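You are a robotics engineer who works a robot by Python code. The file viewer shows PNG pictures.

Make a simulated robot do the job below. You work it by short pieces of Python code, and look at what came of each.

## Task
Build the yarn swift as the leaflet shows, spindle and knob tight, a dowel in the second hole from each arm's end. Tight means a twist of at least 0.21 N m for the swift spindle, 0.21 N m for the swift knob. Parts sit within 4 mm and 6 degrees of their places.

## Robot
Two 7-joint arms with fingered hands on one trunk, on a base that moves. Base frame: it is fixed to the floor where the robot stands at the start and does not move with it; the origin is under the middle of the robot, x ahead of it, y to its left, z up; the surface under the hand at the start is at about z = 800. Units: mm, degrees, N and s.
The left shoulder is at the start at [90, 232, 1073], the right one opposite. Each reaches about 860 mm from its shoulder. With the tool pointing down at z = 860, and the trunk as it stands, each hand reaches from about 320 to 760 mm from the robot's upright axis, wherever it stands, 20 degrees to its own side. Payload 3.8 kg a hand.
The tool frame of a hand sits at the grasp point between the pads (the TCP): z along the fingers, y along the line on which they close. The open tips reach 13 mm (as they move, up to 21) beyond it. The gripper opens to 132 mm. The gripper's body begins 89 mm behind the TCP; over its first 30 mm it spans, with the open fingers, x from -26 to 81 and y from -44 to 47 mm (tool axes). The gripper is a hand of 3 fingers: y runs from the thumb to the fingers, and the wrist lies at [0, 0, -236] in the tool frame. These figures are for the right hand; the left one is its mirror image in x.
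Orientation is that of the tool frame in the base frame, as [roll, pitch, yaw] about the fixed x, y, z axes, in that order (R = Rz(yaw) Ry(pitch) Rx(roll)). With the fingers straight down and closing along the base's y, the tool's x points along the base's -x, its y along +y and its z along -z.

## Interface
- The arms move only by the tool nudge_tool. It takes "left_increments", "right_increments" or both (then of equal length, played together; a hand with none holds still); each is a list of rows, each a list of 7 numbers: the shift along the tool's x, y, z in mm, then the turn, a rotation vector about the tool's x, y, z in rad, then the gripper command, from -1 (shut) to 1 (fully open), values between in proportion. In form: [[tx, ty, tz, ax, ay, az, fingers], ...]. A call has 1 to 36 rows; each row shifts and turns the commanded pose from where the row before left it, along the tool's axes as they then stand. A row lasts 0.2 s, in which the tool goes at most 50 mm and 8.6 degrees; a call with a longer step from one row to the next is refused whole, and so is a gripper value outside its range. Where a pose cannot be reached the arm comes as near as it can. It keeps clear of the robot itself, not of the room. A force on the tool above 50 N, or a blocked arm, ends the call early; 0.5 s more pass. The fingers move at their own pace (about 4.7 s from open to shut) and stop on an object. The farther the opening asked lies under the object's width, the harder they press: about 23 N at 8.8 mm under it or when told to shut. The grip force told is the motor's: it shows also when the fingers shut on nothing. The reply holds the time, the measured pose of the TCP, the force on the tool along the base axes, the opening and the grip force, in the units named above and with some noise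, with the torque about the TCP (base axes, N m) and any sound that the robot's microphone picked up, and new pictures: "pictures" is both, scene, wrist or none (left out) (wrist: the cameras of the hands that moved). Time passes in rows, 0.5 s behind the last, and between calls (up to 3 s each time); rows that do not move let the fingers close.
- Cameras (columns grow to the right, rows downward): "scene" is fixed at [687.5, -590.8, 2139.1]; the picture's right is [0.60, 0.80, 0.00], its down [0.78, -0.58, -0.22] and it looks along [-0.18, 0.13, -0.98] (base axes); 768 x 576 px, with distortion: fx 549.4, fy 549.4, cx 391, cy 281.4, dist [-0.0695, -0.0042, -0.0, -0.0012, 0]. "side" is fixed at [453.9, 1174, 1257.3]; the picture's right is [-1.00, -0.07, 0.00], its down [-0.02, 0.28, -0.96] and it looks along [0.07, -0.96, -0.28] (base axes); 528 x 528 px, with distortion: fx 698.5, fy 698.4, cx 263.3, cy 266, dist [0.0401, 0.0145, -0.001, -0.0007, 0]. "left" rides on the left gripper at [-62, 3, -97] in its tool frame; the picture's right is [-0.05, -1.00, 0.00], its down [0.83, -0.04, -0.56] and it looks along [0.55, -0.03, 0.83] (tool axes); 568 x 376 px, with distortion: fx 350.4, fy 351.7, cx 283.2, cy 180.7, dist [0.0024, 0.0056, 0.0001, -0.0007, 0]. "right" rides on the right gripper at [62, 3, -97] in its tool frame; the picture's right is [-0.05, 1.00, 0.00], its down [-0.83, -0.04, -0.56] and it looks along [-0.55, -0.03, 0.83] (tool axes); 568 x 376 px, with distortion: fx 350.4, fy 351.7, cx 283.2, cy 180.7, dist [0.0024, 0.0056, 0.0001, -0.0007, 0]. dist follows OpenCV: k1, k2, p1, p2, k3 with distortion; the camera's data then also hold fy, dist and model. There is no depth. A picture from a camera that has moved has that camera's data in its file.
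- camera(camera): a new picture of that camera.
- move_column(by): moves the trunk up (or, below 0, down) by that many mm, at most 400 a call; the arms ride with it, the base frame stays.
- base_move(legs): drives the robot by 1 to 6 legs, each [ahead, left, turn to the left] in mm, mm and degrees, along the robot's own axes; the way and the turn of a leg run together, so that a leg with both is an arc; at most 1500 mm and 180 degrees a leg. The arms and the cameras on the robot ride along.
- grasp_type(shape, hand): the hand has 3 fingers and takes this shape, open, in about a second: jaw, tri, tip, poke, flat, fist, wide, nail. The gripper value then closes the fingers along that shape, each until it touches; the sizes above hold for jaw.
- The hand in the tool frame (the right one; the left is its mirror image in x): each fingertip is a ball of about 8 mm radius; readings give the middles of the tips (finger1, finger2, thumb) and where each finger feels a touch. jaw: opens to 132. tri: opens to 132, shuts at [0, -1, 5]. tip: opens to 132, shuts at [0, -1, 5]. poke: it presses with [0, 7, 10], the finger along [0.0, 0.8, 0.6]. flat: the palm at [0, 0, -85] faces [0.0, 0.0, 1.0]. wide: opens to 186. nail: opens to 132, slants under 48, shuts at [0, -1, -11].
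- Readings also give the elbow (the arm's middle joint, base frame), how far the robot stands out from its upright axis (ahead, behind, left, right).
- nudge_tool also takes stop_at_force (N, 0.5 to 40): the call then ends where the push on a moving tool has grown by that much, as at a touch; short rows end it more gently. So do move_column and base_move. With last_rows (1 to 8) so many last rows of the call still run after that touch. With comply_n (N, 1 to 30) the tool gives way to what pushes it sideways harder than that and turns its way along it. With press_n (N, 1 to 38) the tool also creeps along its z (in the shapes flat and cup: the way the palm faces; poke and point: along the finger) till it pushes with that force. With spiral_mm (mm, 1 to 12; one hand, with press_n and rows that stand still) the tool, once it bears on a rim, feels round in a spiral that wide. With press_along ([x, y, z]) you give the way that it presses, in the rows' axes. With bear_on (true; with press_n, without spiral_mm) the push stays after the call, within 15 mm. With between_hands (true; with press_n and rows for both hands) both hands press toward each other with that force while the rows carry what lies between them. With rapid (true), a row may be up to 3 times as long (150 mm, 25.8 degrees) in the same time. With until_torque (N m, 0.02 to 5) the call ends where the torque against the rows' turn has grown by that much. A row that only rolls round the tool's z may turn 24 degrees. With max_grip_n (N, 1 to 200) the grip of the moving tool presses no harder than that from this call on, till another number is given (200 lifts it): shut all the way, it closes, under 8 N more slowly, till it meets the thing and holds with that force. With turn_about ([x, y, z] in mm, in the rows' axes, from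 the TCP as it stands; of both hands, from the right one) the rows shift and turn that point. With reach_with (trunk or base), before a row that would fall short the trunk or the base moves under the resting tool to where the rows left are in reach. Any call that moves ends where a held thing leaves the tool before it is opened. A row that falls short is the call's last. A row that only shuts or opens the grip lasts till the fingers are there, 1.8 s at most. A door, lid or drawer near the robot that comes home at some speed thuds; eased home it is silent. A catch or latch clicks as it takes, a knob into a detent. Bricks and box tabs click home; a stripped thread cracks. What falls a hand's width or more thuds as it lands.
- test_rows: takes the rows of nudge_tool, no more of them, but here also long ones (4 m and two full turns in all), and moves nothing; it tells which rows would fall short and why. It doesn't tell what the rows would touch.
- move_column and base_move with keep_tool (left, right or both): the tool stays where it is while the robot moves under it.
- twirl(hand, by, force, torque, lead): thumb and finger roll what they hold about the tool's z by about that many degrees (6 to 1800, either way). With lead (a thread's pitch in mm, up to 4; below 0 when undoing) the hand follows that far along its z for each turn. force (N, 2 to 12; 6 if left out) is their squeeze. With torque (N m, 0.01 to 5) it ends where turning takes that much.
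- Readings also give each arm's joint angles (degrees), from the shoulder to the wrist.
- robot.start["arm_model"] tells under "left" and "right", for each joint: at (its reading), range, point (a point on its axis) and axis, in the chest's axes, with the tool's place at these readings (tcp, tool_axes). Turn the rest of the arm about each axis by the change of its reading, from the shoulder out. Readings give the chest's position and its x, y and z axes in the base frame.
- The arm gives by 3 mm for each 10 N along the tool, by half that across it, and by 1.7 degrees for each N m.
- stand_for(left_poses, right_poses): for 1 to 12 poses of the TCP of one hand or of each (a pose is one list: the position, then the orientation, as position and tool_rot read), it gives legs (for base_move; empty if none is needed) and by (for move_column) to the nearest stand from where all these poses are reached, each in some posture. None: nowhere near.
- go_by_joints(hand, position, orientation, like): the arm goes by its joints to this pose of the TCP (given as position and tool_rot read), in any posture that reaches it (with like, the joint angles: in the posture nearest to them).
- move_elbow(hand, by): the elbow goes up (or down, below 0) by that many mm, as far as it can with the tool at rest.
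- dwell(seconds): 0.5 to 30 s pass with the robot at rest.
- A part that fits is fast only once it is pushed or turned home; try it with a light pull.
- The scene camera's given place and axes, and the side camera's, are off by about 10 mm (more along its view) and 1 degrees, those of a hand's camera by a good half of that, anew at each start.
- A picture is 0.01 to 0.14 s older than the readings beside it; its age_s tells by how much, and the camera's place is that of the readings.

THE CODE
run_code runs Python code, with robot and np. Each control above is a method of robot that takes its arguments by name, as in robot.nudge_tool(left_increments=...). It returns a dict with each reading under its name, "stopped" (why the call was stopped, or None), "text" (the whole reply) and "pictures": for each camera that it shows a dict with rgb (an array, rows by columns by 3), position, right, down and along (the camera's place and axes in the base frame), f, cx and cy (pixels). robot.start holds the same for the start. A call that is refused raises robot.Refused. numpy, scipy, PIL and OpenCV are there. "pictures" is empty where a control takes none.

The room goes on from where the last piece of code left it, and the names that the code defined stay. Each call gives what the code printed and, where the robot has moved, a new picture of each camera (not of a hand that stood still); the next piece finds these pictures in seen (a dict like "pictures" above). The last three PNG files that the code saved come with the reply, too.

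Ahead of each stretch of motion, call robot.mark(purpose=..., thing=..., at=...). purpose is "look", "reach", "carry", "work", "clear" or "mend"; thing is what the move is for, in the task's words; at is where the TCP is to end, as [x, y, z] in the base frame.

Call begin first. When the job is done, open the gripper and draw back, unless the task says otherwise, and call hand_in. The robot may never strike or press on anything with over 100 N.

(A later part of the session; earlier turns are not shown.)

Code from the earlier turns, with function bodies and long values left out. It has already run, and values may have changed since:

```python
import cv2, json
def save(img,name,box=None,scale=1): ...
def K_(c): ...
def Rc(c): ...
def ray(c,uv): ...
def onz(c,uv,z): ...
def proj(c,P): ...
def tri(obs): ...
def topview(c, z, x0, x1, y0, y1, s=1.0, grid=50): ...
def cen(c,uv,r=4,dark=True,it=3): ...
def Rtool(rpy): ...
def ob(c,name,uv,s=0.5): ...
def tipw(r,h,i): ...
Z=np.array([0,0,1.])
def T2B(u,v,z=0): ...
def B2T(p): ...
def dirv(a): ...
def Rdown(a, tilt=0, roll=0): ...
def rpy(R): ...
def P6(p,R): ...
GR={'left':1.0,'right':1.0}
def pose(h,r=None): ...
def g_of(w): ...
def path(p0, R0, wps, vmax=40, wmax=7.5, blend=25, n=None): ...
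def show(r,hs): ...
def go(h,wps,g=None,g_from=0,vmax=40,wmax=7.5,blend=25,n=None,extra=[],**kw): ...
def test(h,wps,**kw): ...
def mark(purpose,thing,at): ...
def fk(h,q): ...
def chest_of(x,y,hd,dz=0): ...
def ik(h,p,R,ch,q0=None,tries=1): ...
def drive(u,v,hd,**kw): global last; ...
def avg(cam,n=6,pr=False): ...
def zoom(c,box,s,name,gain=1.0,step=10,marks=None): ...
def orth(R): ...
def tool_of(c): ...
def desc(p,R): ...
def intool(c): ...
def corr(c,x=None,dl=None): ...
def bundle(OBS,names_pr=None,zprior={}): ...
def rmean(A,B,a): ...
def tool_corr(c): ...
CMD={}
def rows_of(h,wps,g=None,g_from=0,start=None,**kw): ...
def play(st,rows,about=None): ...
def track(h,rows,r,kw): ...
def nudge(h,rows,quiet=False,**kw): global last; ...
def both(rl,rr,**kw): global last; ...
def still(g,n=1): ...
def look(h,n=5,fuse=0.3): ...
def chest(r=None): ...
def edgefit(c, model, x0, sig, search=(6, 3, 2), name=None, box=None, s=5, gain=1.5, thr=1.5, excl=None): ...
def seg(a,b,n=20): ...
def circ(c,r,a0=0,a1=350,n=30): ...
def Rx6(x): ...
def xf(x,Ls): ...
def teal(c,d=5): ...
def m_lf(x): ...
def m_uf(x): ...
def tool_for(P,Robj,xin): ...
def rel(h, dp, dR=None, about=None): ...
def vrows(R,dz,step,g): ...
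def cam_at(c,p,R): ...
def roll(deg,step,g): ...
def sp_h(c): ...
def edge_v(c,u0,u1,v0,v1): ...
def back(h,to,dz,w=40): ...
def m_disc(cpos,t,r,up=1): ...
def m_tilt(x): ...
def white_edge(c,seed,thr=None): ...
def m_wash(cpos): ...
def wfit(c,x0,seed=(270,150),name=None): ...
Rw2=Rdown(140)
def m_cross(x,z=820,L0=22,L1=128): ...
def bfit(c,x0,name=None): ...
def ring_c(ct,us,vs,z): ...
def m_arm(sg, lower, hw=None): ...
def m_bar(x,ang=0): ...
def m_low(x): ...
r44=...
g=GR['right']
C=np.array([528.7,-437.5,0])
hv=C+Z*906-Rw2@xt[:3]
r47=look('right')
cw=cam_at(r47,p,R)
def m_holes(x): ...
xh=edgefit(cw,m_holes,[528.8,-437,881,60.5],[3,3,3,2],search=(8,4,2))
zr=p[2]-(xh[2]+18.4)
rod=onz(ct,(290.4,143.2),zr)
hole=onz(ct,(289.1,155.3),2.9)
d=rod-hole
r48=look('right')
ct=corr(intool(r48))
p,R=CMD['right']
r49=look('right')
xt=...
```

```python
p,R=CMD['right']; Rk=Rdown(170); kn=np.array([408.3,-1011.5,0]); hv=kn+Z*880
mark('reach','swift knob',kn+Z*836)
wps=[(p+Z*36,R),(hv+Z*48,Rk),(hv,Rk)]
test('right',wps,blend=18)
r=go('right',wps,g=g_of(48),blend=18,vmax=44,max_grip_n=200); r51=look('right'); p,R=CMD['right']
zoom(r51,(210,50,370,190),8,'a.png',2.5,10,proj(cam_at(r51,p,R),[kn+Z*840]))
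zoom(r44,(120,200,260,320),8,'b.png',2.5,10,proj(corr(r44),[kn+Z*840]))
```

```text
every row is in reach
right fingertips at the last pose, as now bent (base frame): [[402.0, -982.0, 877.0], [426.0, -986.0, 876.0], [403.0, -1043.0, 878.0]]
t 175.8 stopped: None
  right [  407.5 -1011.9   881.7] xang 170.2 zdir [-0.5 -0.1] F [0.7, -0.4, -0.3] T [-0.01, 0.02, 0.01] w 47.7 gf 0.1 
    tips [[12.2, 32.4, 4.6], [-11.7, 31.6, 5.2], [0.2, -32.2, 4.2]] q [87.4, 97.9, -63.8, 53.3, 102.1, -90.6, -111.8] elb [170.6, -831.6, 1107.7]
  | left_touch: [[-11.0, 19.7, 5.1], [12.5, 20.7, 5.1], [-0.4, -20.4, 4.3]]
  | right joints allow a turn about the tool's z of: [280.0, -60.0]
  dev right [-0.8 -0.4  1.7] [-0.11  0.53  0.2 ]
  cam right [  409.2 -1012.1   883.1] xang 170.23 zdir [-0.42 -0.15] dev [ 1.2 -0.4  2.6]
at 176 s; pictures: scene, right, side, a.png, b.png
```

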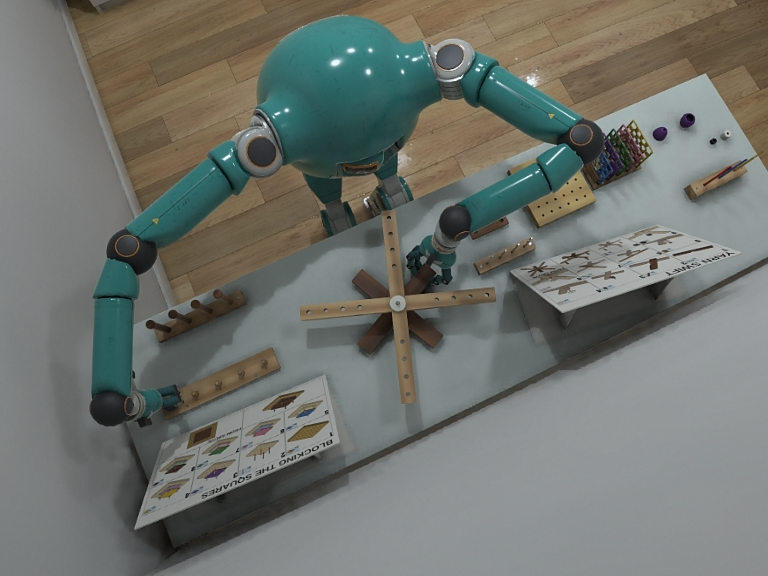

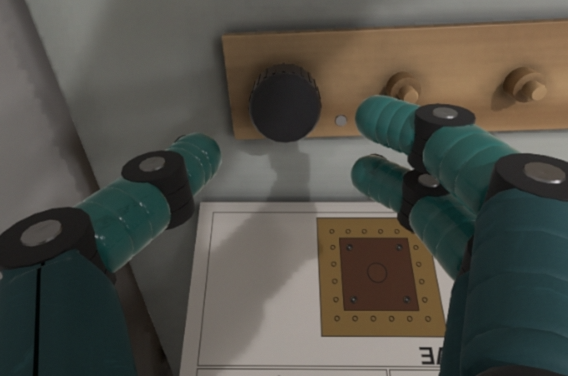

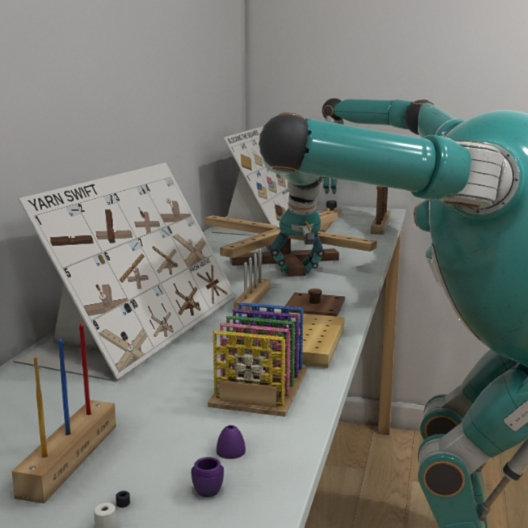

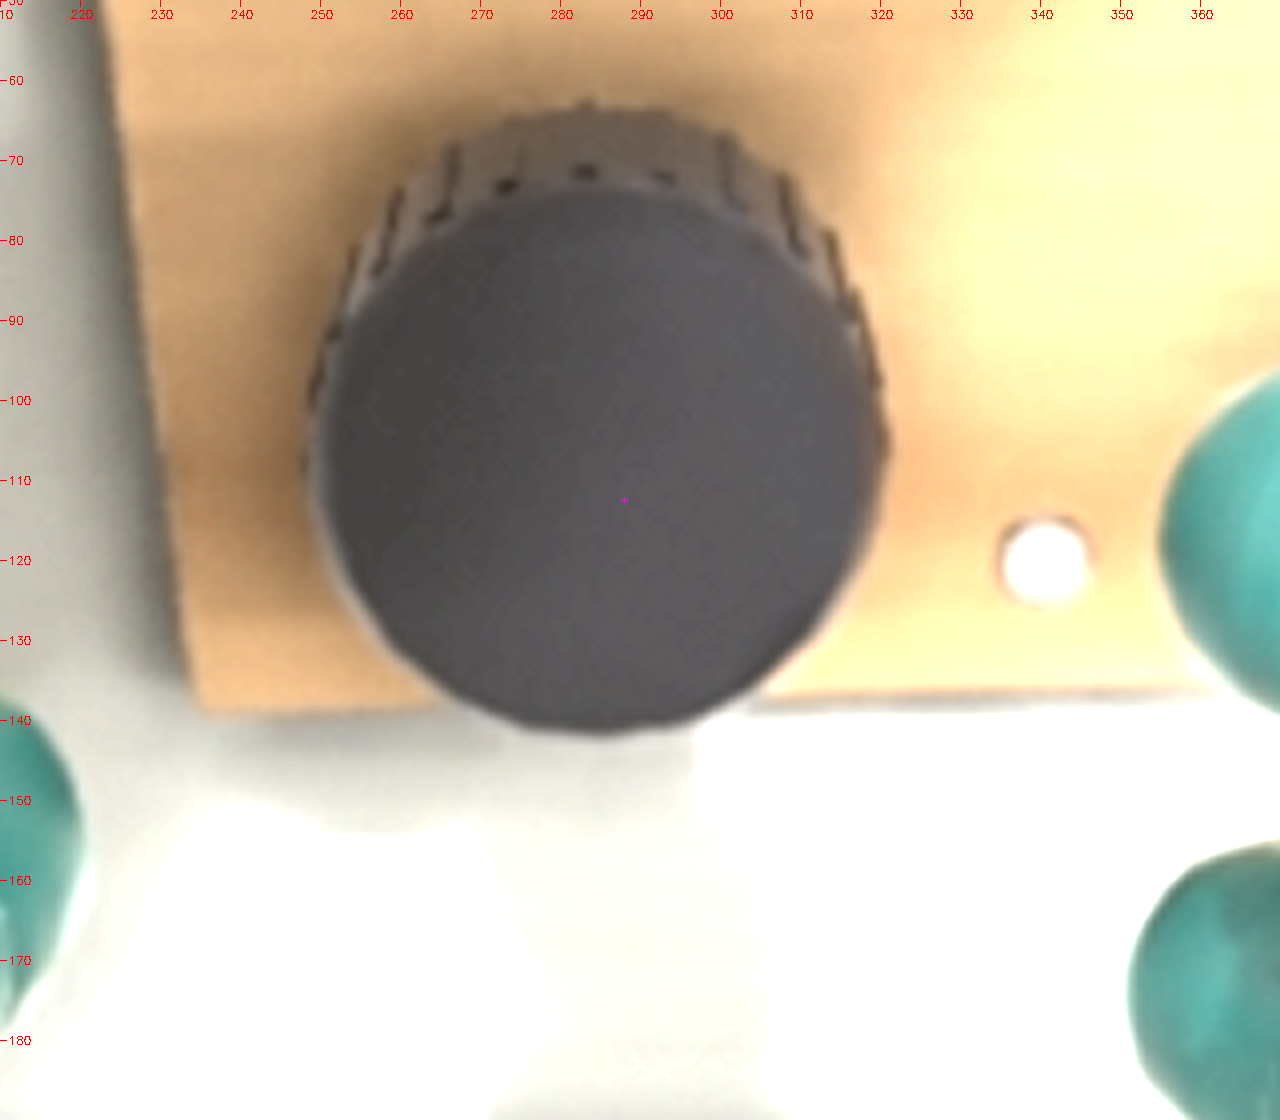

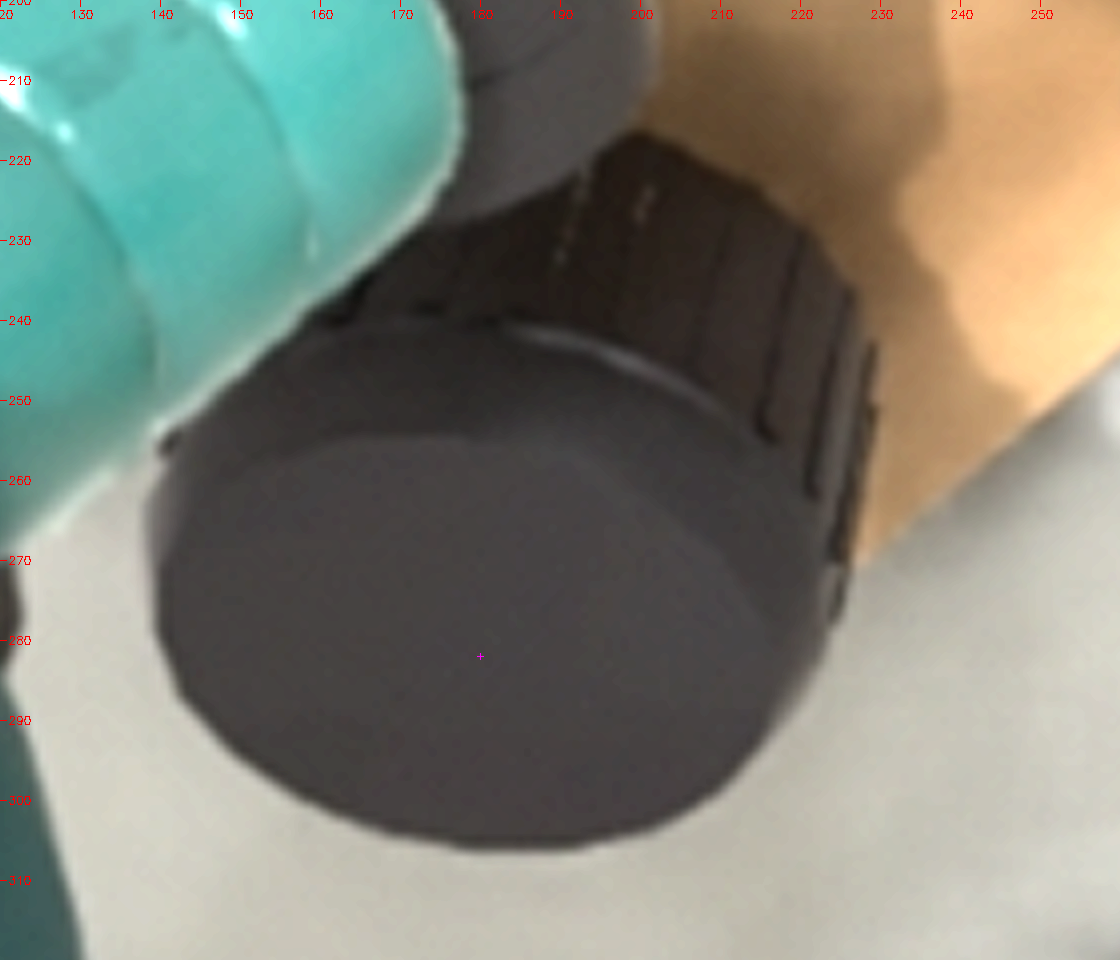

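```python
def m_knob(cpos,up=1):
    def m(x):
        a=np.degrees(np.arctan2(cpos[1]-x[1],cpos[0]-x[0]))
        return [circ(x[:3],x[3],a+95,a+265,30),circ(x[:3]-up*Z*x[4],x[3]+0.4,a-55,a+55,16)]
    return m
c44=cam_at(r44,np.array([419.2,-951.8,823.8]),tool_of(r44)[1]); p,R=CMD['right']; cw=cam_at(r51,p,R)
for z in (836,838,840):
    for c_,e_ in((c44,teal(r44)),(cw,None)): edgefit(c_,m_knob(c_['position']),[407,-1012,z,16,z-818],[3,3,.01,1,3],search=(8,4,2),excl=e_)
xk=edgefit(cw,m_knob(cw['position']),[407,-1012,837.5,16,19],[3,3,.01,1,3],search=(8,4,2))
tq=np.array([xk[0],xk[1],834.3])-Rk@np.array([-0.2,1.1,0])
r=go('right',[(tq,Rk)],g=g_of(42),vmax=18); r52=look('right'); ct=corr(intool(r52)); p,R=CMD['right']
xk=edgefit(ct,m_knob(ct['position'],-1),[0,1.1,p[2]-837.5,xk[3],19],[3,3,.01,.3,3],search=(8,4,2),excl=teal(r52))
if np.linalg.norm(xk[:2]-[-0.2,1.1])<3:
    d=xk[:2]-[-0.2,1.1]
    r=nudge('right',([[d[0],d[1],0,0,0,0,g_of(42)]] if np.linalg.norm(d)>0.8 else [])+still(-1,2),max_grip_n=16); r53=look('right'); ct=corr(intool(r53))
    xk=edgefit(ct,m_knob(ct['position'],-1),[0,1.1,xk[2],xk[3],19],[3,3,.01,.3,3],search=(8,4,2),excl=teal(r53),name='a.png',s=8,gain=2.2)
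```

```text
fit [  409.18 -1016.74   836.      15.43    22.89] n 40 / 46 med px 0.17
fit [  408.88 -1013.11   836.      15.74    20.56] n 44 / 46 med px 0.24
fit [  408.69 -1014.3    838.      15.08    22.46] n 40 / 46 med px 0.13
fit [  408.15 -1012.94   838.      15.48    20.69] n 45 / 46 med px 0.25
fit [  408.2  -1011.84   840.      14.75    22.  ] n 40 / 46 med px 0.16
fit [  407.42 -1012.78   840.      15.22    20.95] n 45 / 46 med px 0.22
fit [  408.33 -1012.98   837.5     15.55    20.68] n 44 / 46 med px 0.23
t 177.2 stopped: None
  right [  407.8 -1013.    835.4] xang 169.8 zdir [-0.  -0.1] F [0.2, -0.5, -0.6] T [0.0, 0.02, 0.01] w 41.9 gf 0.1 
    tips [[11.9, 29.0, 5.7], [-11.8, 29.0, 5.2], [-0.2, -30.2, 3.3]] q [80.8, 96.9, -64.4, 54.2, 105.5, -83.5, -111.7] elb [167.8, -831.7, 1097.1]
  | left_touch: [[-10.8, 20.1, 5.5], [11.7, 20.2, 5.1], [0.1, -20.5, 3.8]]
  | right joints allow a turn about the tool's z of: [280.0, -60.0]
  dev right [-0.1  1.   1.1] [-0.1   0.02 -0.2 ]
  cam right [  407.9 -1013.3   835.8] xang 169.82 zdir [ 0.05 -0.03] dev [0.  0.4 1.1]
fit [-1.33  0.83 -2.53 15.56 21.68] n 45 / 46 med px 0.27
t 178.7 stopped: None
  right [  408.9 -1015.2   835.1] xang 169.8 zdir [-0.  -0.1] F [-0.5, 0.5, -1.2] T [-0.04, -0.04, 0.01] w 25.9 gf 16.0 
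    tips [[11.9, 19.6, 5.2], [-11.4, 19.8, 5.4], [-0.2, -20.8, 3.4]] q [81.0, 96.6, -64.4, 53.8, 105.3, -83.6, -111.8] elb [170.7, -833.2, 1094.6]
  | left_mean force: [0.06, 0.48, -0.22]
  | left_touch: [[-11.5, 19.8, 4.5], [12.5, 19.7, 4.4], [-0.9, -19.9, 3.6]]
  | right_mean force: [-0.22, 0.62, -0.19]
  | right_touch: [[9.6, 14.8, 5.0], [-10.7, 15.2, 5.1], [-0.5, -14.0, 4.0]]
  | right joints allow a turn about the tool's z of: [280.0, -60.0]
  dev right [-0.1 -1.1  0.1] [-0.07  0.03 -0.1 ]
  cam right [  408.3 -1013.3   836.1] xang 169.73 zdir [-0.08 -0.07] dev [-0.7  1.1  1.1]
fit [-1.21  0.66 -2.53 15.56 23.06] n 36 / 46 med px 0.2
at 179 s; pictures: scene, right, side, a.png
```

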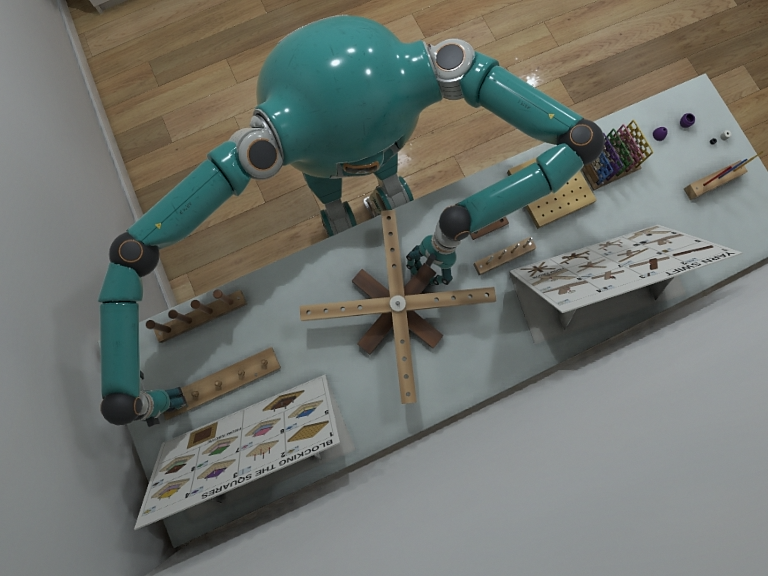

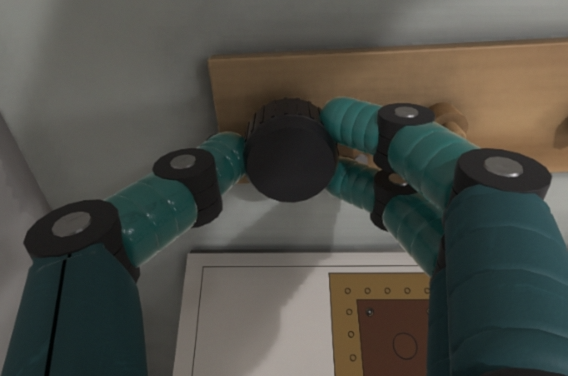

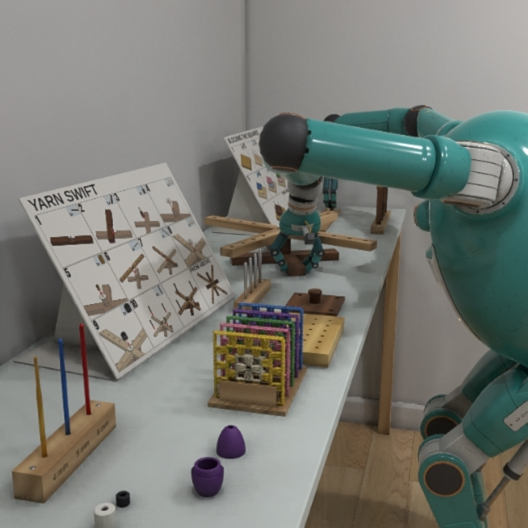

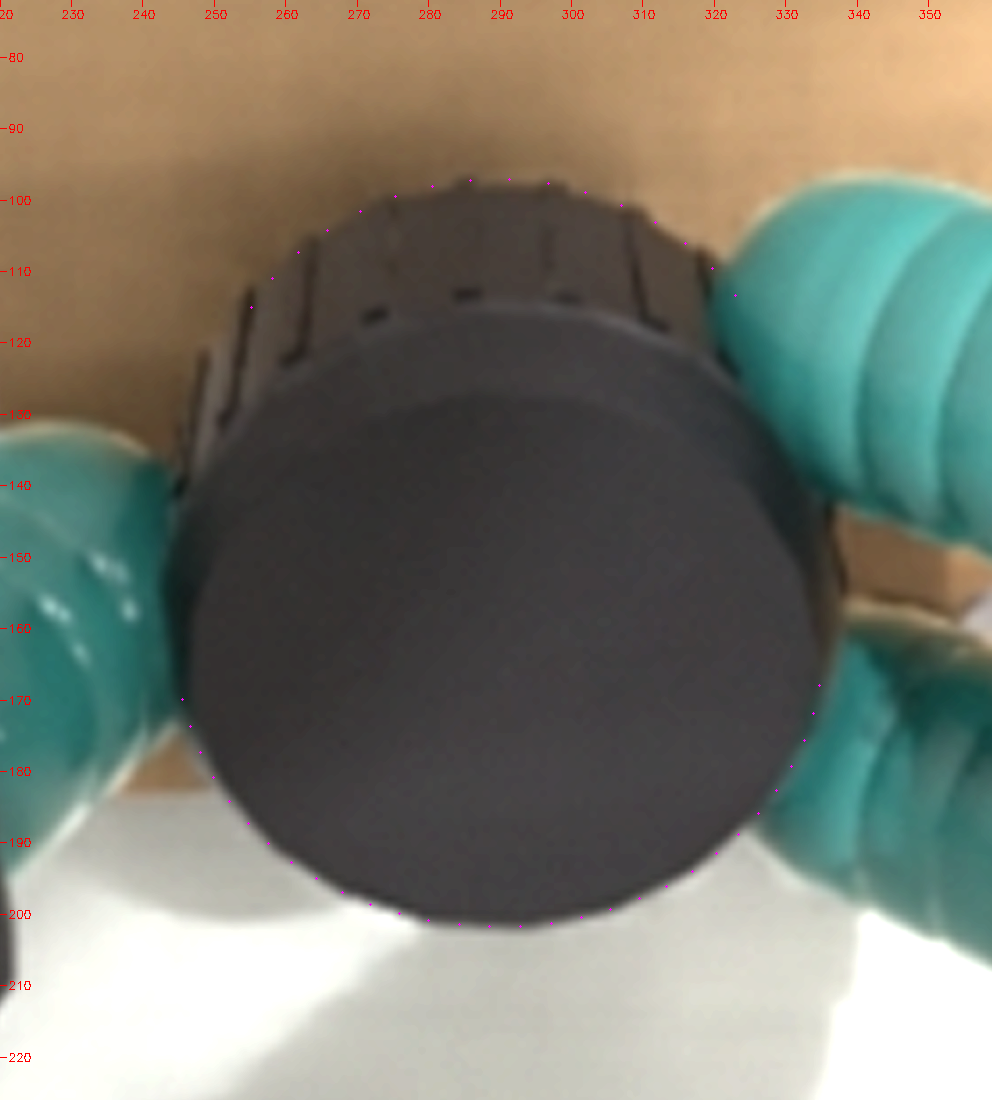

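```python
p,R=CMD['right']; KB=np.array([-0.3,0.7,17.2]); Rs2=Rdown(283); hv=C+Z*911-Rs2@KB
mark('carry','swift knob onto the spindle',C+Z*907)
rows=vrows(R,14,7,-1)+rows_of('right',[(p+Z*85,Rdown(180)),(hv+Z*14,Rs2),(hv,Rs2)],start=(p+Z*14,R),blend=35,vmax=42,wmax=8.2)
print(robot.test_rows(right_increments=rows)['text'],len(rows))
r=nudge('right',rows); r54=look('right'); ct=corr(intool(r54)); p,R=CMD['right']; cw=cam_at(r54,p,R)
xk=edgefit(ct,m_knob(ct['position'],-1),[-0.3,0.7,-4.2,15.3,22],[3,3,.01,.3,3],search=(6,4,2),excl=teal(r54))
zoom(r54,(0,0,568,376),2.5,'a.png',1.3,20,proj(cw,[C+Z*881+k*dirv(60.5+90*j) for j in range(4) for k in (90,130,170)]))
wz=edgefit(cw,lambda x:[circ([x[0],x[1],883.4],19,283-75,283+75,30)],C[:2],[3,3],search=(6,3,2),excl=teal(r54)|(cv2.dilate((r54['f32'].max(2)<50).astype(np.uint8),np.ones((5,5),np.uint8))>0)); print('knob',p+R@KB)
```

```text
every row is in reach
right fingertips at the last pose, as now bent (base frame): [[512.0, -455.0, 923.0], [507.0, -431.0, 923.0], [549.0, -434.0, 924.0]] 21
t 183.3 stopped: None
  right [ 528.1 -439.   930. ] xang -76.7 zdir [0.  0.3] F [0.2, 0.5, 0.4] T [0.02, 0.01, 0.01] w 25.4 gf 15.7 
    tips [[11.9, 19.6, 5.2], [-11.4, 19.8, 5.4], [-0.2, -20.8, 3.4]] q [115.9, 54.4, -63.8, 103.1, 99.2, -99.9, -127.8] elb [380.4, -692.7, 1107.8]
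  | left_touch: [[-12.7, 19.9, 5.4], [11.7, 19.4, 5.4], [0.2, -19.6, 3.7]]
  | right_touch: [[9.8, 13.7, 5.5], [-10.8, 14.6, 4.9], [-0.9, -14.7, 3.4]]
  | right joints allow a turn about the tool's z of: [300.0, -40.0]
  dev right [-1.3 -1.4  1.8] [ 0.31 -0.03  0.3 ]
  cam right [ 528.6 -438.8  930.1] xang -76.64 zdir [0.05 0.43] dev [-0.4 -0.7  1.3]
fit [-0.23  0.58 -4.2  15.41 22.42] n 33 / 46 med px 0.24
fit [ 530.66 -436.84] n 21 / 30 med px 0.2
knob [ 528.18 -438.08  911.93]
at 183 s; pictures: scene, right, side, a.png
```

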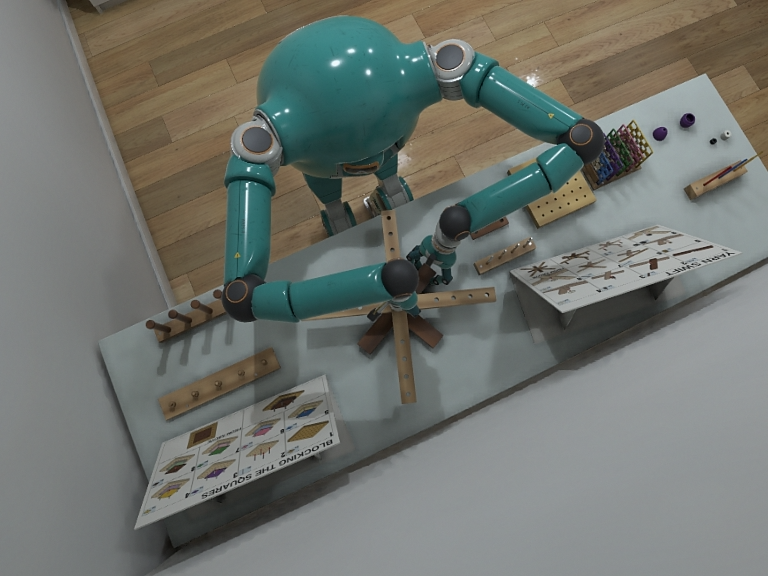

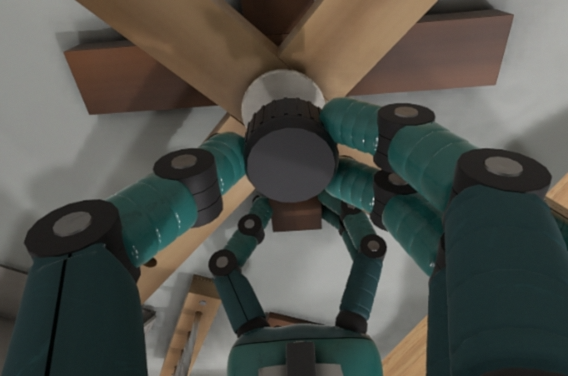

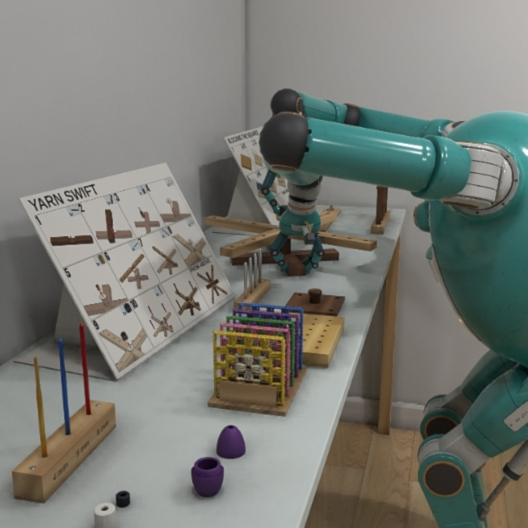

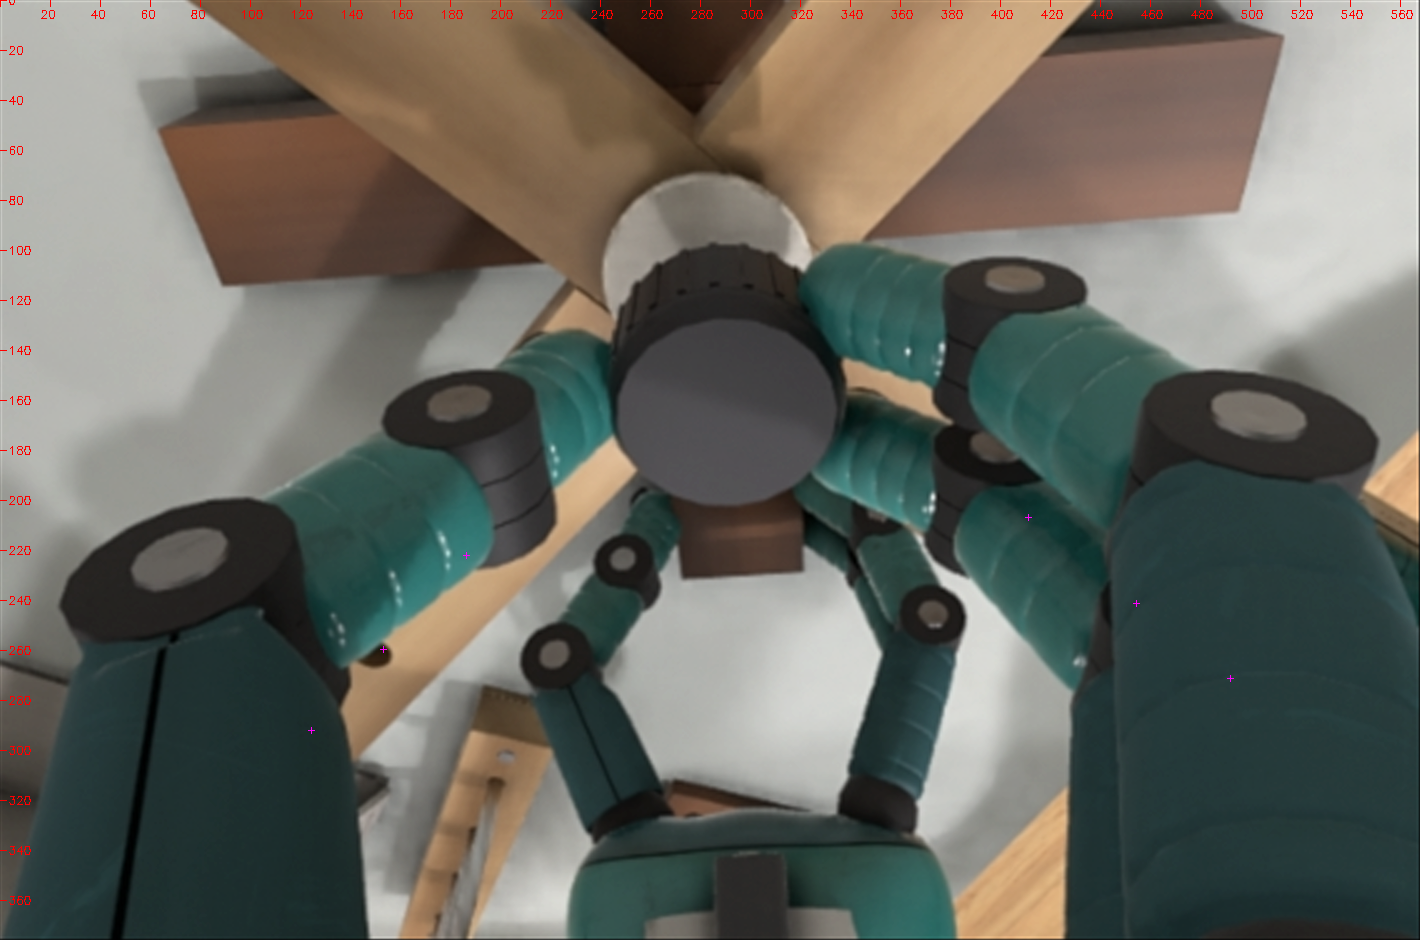

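```python
def m_uf2(x):
    a=dirv(x[3]-90); b=dirv(x[3]); c0=np.array(x[:3]); L=[]
    for s in (1,-1): L+=[seg(c0+s*60*a+20*b,c0+s*128*a+20*b),seg(c0+s*130*a+18*b,c0+s*130*a-18*b,12)]
    return L+[seg(c0+130*b+18*a,c0+130*b-18*a,10)]
xc=edgefit(cw,m_uf2,[530,-437.5,820,105.3],[3,3,3,2],search=(6,3,2))
zw=xc[2]+63.3; wz=edgefit(cw,lambda x:[circ([x[0],x[1],zw],19,283-75,283+75,30)],wz,[3,3],search=(3,2),excl=teal(r54)|(cv2.dilate((r54['f32'].max(2)<50).astype(np.uint8),np.ones((5,5),np.uint8))>0))
rod=0.5*(wz+(Rw2@np.array([0.3,0.3,0]))[:2])+0.5*(xc[:2]+[0.15,0.3]); d=rod-(p+R@KB)[:2]; print(rod,d)
p1,R1=rel('right',[d[0],d[1],-8],[-0.3,0,0],KB)
r=go('right',[(p1,R1)],vmax=10); r55=look('right'); p,R=CMD['right']; cw=cam_at(r55,p,R)
xc=edgefit(cw,m_uf2,xc,[3,3,3,2],search=(4,2)); zw=xc[2]+63.3
wz=edgefit(cw,lambda x:[circ([x[0],x[1],zw],19,283-75,283+75,30)],wz,[3,3],search=(4,2),excl=teal(r55)|(cv2.dilate((r55['f32'].max(2)<50).astype(np.uint8),np.ones((5,5),np.uint8))>0))
rod=0.5*(wz+(Rw2@np.array([0.3,0.3,0]))[:2])+0.5*(xc[:2]+[0.15,0.3]); d=rod-(p+R@KB)[:2]; print(rod,d)
if np.linalg.norm(d)<2:
    r=nudge('right',[list(R.T@np.array([0.8*d[0],0.8*d[1],-1]))+[0,0,0,-1]]+vrows(R,-19,2,-1),stop_at_force=3.5); r56=look('right'); ct=corr(intool(r56))
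    xk=edgefit(ct,m_knob(ct['position'],-1),[-0.3,0.7,-4.2,15.3,22],[3,3,.01,.3,3],search=(6,4,2),excl=teal(r56)); zoom(r56,(220,70,370,210),7,'a.png',1.8,10)
```

```text
fit [ 530.73 -437.78  820.51  104.81] n 74 / 74 med px 0.09
fit [ 530.68 -436.93] n 21 / 30 med px 0.2
[ 530.76 -436.99] [2.59 1.09]
t 184.2 stopped: None
  right [ 530.1 -438.9  919.6] xang -77.2 zdir [ 0.2 -0.4] F [0.3, 0.7, 0.3] T [-0.02, 0.01, 0.04] w 25.4 gf 16.1 
    tips [[11.9, 19.6, 5.2], [-11.4, 19.8, 5.4], [-0.2, -20.8, 3.4]] q [115.3, 53.6, -64.6, 102.8, 97.9, -99.6, -127.3] elb [384.7, -692.9, 1106.6]
  | left_touch: [[-12.0, 20.3, 4.8], [11.6, 19.6, 5.1], [0.3, -20.5, 3.7]]
  | right_touch: [[9.7, 14.1, 5.1], [-10.2, 15.4, 4.9], [-1.1, -15.0, 3.8]]
  | right joints allow a turn about the tool's z of: [300.0, -40.0]
  dev right [-1.4 -1.8 -1.5] [-0.26 -0.17 -0.37]
  cam right [ 531.7 -437.2  920.7] xang -77.15 zdir [ 0.12 -0.44] dev [0.6 0.5 0. ]
fit [ 530.02 -437.33  820.83  105.12] n 74 / 74 med px 0.12
fit [ 530.11 -436.7 ] n 20 / 30 med px 0.21
[ 530.12 -436.65] [-0.42  0.79]
t 186.6 stopped: stopped in row 9 (right hand): the force on the tool changed by as much as was asked; the commanded pose now lies on the row's line, as far along as the tool got
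  right [ 530.6 -437.   907.3] xang -77.1 zdir [ 0.1 -0.3] F [-0.8, -0.5, 0.2] T [0.0, 0.03, 0.01] w 25.4 gf 15.2 
    tips [[11.9, 19.6, 5.2], [-11.4, 19.8, 5.4], [-0.2, -20.8, 3.4]] q [114.0, 53.4, -65.0, 103.3, 96.7, -98.6, -127.1] elb [383.8, -690.5, 1097.1]
  | left_touch: [[-12.2, 19.6, 4.9], [12.5, 20.5, 4.7], [0.4, -19.5, 4.9]]
  | right_touch: [[9.5, 14.3, 5.0], [-9.3, 15.0, 5.0], [-0.9, -15.0, 4.5]]
  | right joints allow a turn about the tool's z of: [300.0, -40.0]
  | stopped in row 9 (right hand): the force on the tool changed by as much as was asked; the commanded pose now lies on the row's line, as far along as the tool got
  dev right [-0.3 -0.1  6.6] [-0.03  0.02 -0.1 ]
  cam right [ 531.9 -438.2  908.4] xang -77.16 zdir [ 0.14 -0.33] dev [ 1.3 -1.2  1.1]
fit [-0.32  0.64 -4.2  15.39 22.78] n 36 / 46 med px 0.34
at 187 s; pictures: scene, right, side, a.png
```

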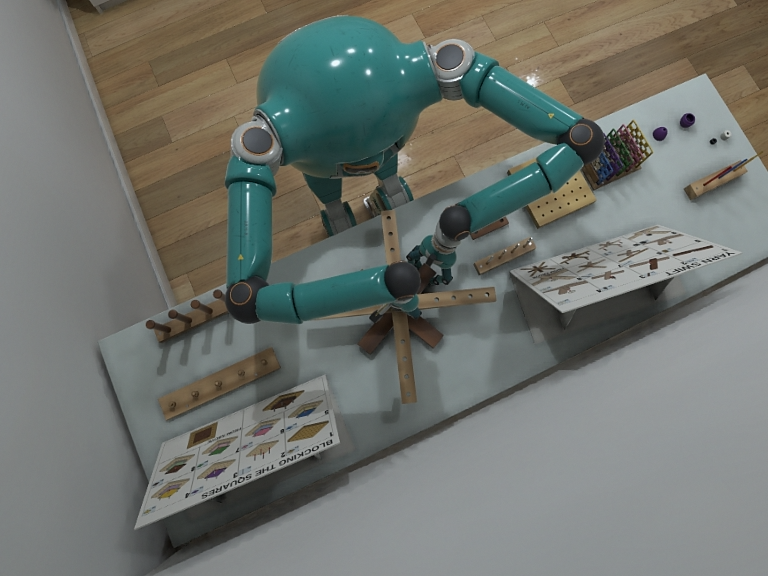

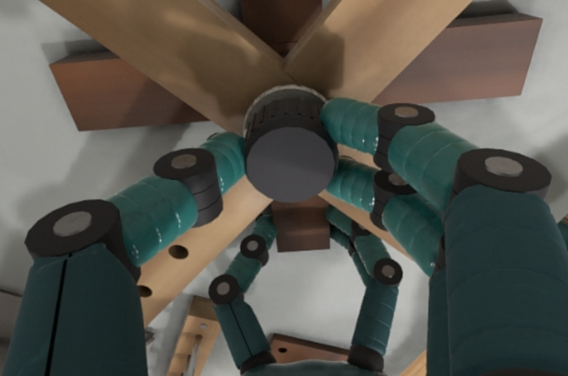

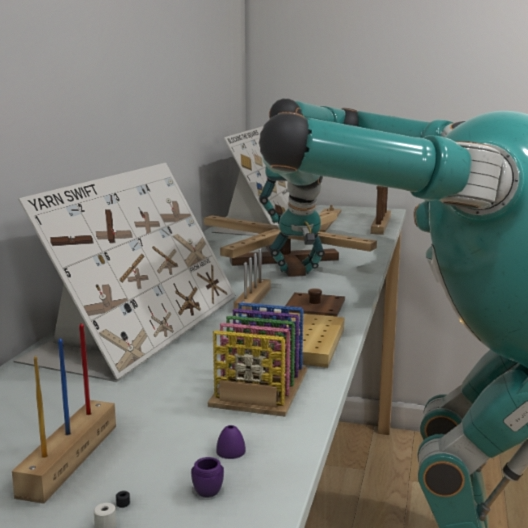

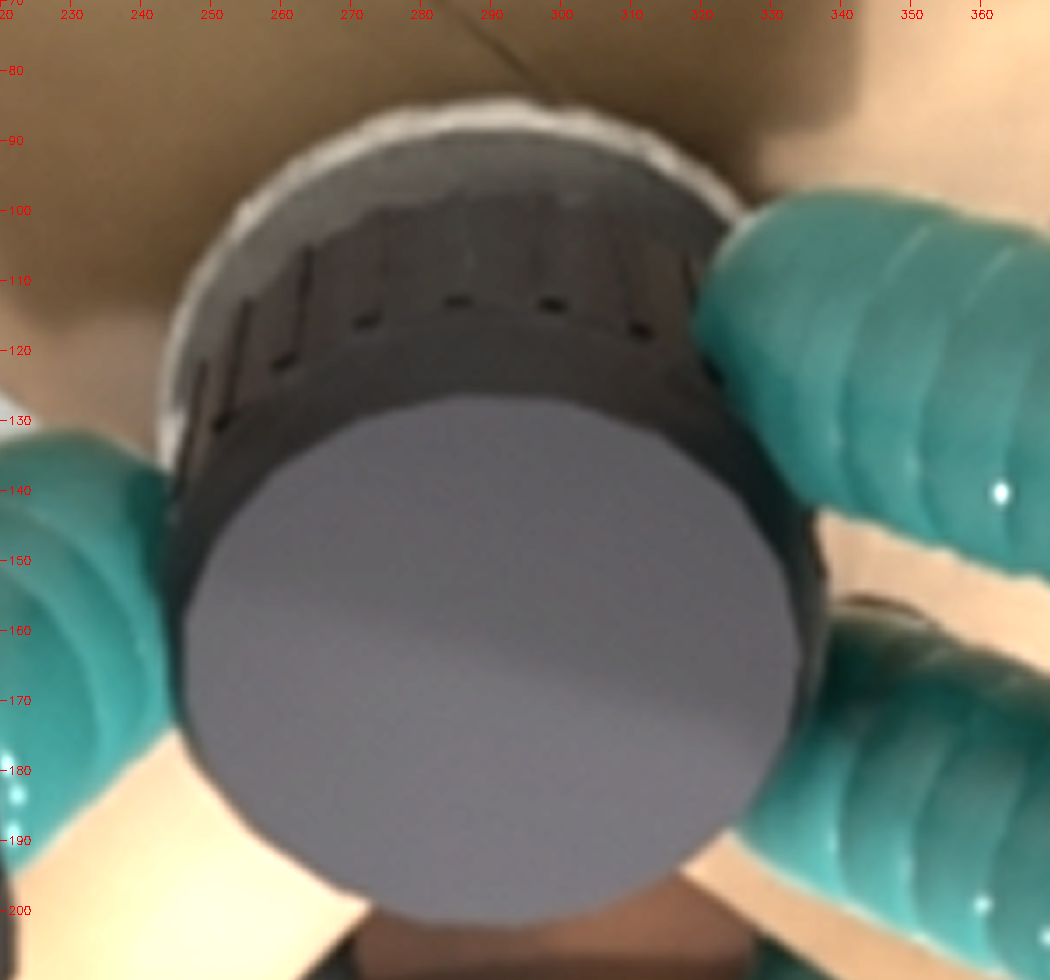

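```python
AB=[-0.2,0.8,0.0]
def ktop(c,z0):
    ct=corr(intool(c)); return edgefit(ct,lambda x:[circ(x[:3],15.39,95,265,30)],[-0.3,0.7,z0],[.3,2,3],search=(8,4,2),excl=teal(c))
mark('work','swift knob',CMD['right'][0]-Z*5)
r=nudge('right',roll(268,20,-1),press_n=3,until_torque=0.12,turn_about=AB,max_grip_n=200); turned=268
c=look('right'); k=ktop(c,-4.2); ztop=(pose('right')[0][2]+tool_of(c)[0][2])/2-k[2]; print('knob top',ztop)
for i in range(2):
    if r['stopped']: break
    dz=float(np.clip(-4.2-k[2]+1.0,-1,3))
    r=nudge('right',back('right',-150,dz,42),turn_about=AB)
    if r['stopped']: break
    r=nudge('right',roll(290,20,-1),press_n=3,until_torque=0.12,turn_about=AB); turned+=290
    c=look('right'); k=ktop(c,-4.2); ztop=(pose('right')[0][2]+tool_of(c)[0][2])/2-k[2]; print('knob top',ztop,turned)
zoom(c,(220,70,370,210),7,'a.png',1.8,10)
```

```text
t 189.8 stopped: None
  right [ 530.4 -436.1  906.7] xang 15.0 zdir [ 0.4 -0.2] F [-1.1, 1.4, 2.9] T [-0.01, 0.0, 0.04] w 25.6 gf 22.4 
    tips [[12.0, 18.9, 5.2], [-12.5, 20.3, 3.7], [-0.2, -20.8, 3.4]] q [116.0, 54.1, -68.0, 103.7, 97.8, -96.2, 140.9] elb [381.2, -690.4, 1104.2]
  | left_touch: [[-11.4, 20.4, 5.2], [11.7, 20.0, 5.0], [-0.4, -20.2, 4.3]]
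  | right_touch: [[9.9, 13.7, 4.5], [-9.2, 15.3, 4.0], [-0.6, -14.7, 4.5]]
  | right joints allow a turn about the tool's z of: [30.0, -310.0]
  dev right [ 0.3  0.4 -0.9] [ 0.09 -0.28  0.12]
  cam right [ 532.  -435.1  905.6] xang 14.89 zdir [ 0.35 -0.23] dev [ 1.5  1.3 -0.2]
fit [-0.29  0.34 -4.92] n 21 / 30 med px 0.12
knob top 911.0630017611222
t 195.3 stopped: None
  right [ 532.5 -436.7  906.3] xang -54.3 zdir [ 0.1 -0.4] F [1.0, -0.1, -0.6] T [0.03, 0.04, -0.08] w 26.2 gf 19.4 
    tips [[12.0, 18.9, 5.2], [-11.7, 20.8, 5.4], [-0.2, -20.8, 3.4]] q [111.3, 52.2, -61.9, 103.0, 94.7, -100.8, -150.0] elb [383.7, -692.3, 1083.8]
  | left_touch: [[-11.8, 19.1, 4.6], [12.3, 19.8, 4.9], [0.5, -20.5, 3.6]]
  | right_touch: [[8.2, 14.1, 4.9], [-10.2, 15.5, 4.6], [-1.8, -15.1, 4.6]]
  | right joints allow a turn about the tool's z of: [320.0, -20.0]
  dev right [ 0.7 -0.3 -1.2] [-0.22  0.29 -0.17]
t 198.8 stopped: None
  right [ 531.5 -434.2  905.1] xang 16.0 zdir [ 0.2 -0. ] F [1.4, 1.7, 3.8] T [-0.05, -0.02, 0.04] w 26.2 gf 23.2 
    tips [[12.7, 18.4, 3.9], [-11.4, 21.2, 3.5], [0.2, -19.8, 4.3]] q [111.5, 52.4, -62.5, 103.3, 94.9, -99.8, 140.1] elb [382.6, -689.4, 1089.7]
  | left_touch: [[-12.8, 20.3, 5.2], [12.0, 19.3, 5.5], [0.2, -20.2, 4.1]]
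  | right_touch: [[9.1, 14.3, 4.0], [-9.7, 15.2, 4.3], [-1.7, -14.8, 4.4]]
  | right joints allow a turn about the tool's z of: [30.0, -310.0]
  dev right [ 0.3  1.8 -2. ] [0.24 0.06 0.18]
  cam right [ 533.5 -434.7  905.1] xang 15.86 zdir [0.18 0.04] dev [ 2.2 -0.3  1.1]
fit [-0.35  0.83 -6.91] n 23 / 30 med px 0.28
knob top 912.0143962273987 558
t 204.3 stopped: None
  right [ 530.9 -437.4  906.4] xang -54.1 zdir [ 0.3 -0.4] F [0.7, -0.1, 0.8] T [0.0, 0.02, 0.02] w 27.4 gf 16.1 
    tips [[11.4, 20.3, 5.0], [-11.5, 20.9, 5.0], [-0.2, -21.3, 2.4]] q [112.0, 52.4, -62.6, 103.1, 95.1, -100.3, -150.1] elb [387.7, -689.1, 1088.5]
  | left_touch: [[-11.7, 20.2, 5.2], [12.2, 20.0, 5.2], [-0.1, -20.9, 3.6]]
  | right_touch: [[8.7, 14.5, 4.7], [-9.7, 14.6, 5.2], [-1.3, -15.1, 3.1]]
  | right joints allow a turn about the tool's z of: [320.0, -20.0]
  dev right [-1.8 -2.3 -0.9] [-0.39 -0.09 -0.16]
t 207.8 stopped: None
  right [ 531.6 -435.2  904. ] xang 16.0 zdir [ 0.1 -0.3] F [2.0, 2.6, 2.2] T [-0.03, -0.02, 0.05] w 27.0 gf 22.8 
    tips [[12.5, 18.8, 4.1], [-12.5, 20.6, 3.7], [-0.2, -21.3, 2.4]] q [112.6, 52.7, -63.7, 103.3, 95.6, -99.3, 139.9] elb [385.8, -691.1, 1090.8]
  | left_touch: [[-11.4, 20.1, 5.2], [11.1, 19.8, 5.0], [0.0, -20.3, 3.7]]
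  | right_touch: [[9.1, 13.7, 3.8], [-9.7, 15.5, 4.2], [-0.5, -14.8, 2.8]]
  | right joints allow a turn about the tool's z of: [30.0, -310.0]
  dev right [ 0.2  0.  -3. ] [-0.15  0.15 -0.01]
  cam right [ 532.6 -434.7  905.4] xang 16.02 zdir [ 0.12 -0.22] dev [1.3 0.9 2.1]
fit [-0.31  0.65 -5.32] n 22 / 30 med px 0.21
knob top 910.0401758251164 848
at 208 s; pictures: scene, right, side, a.png
```

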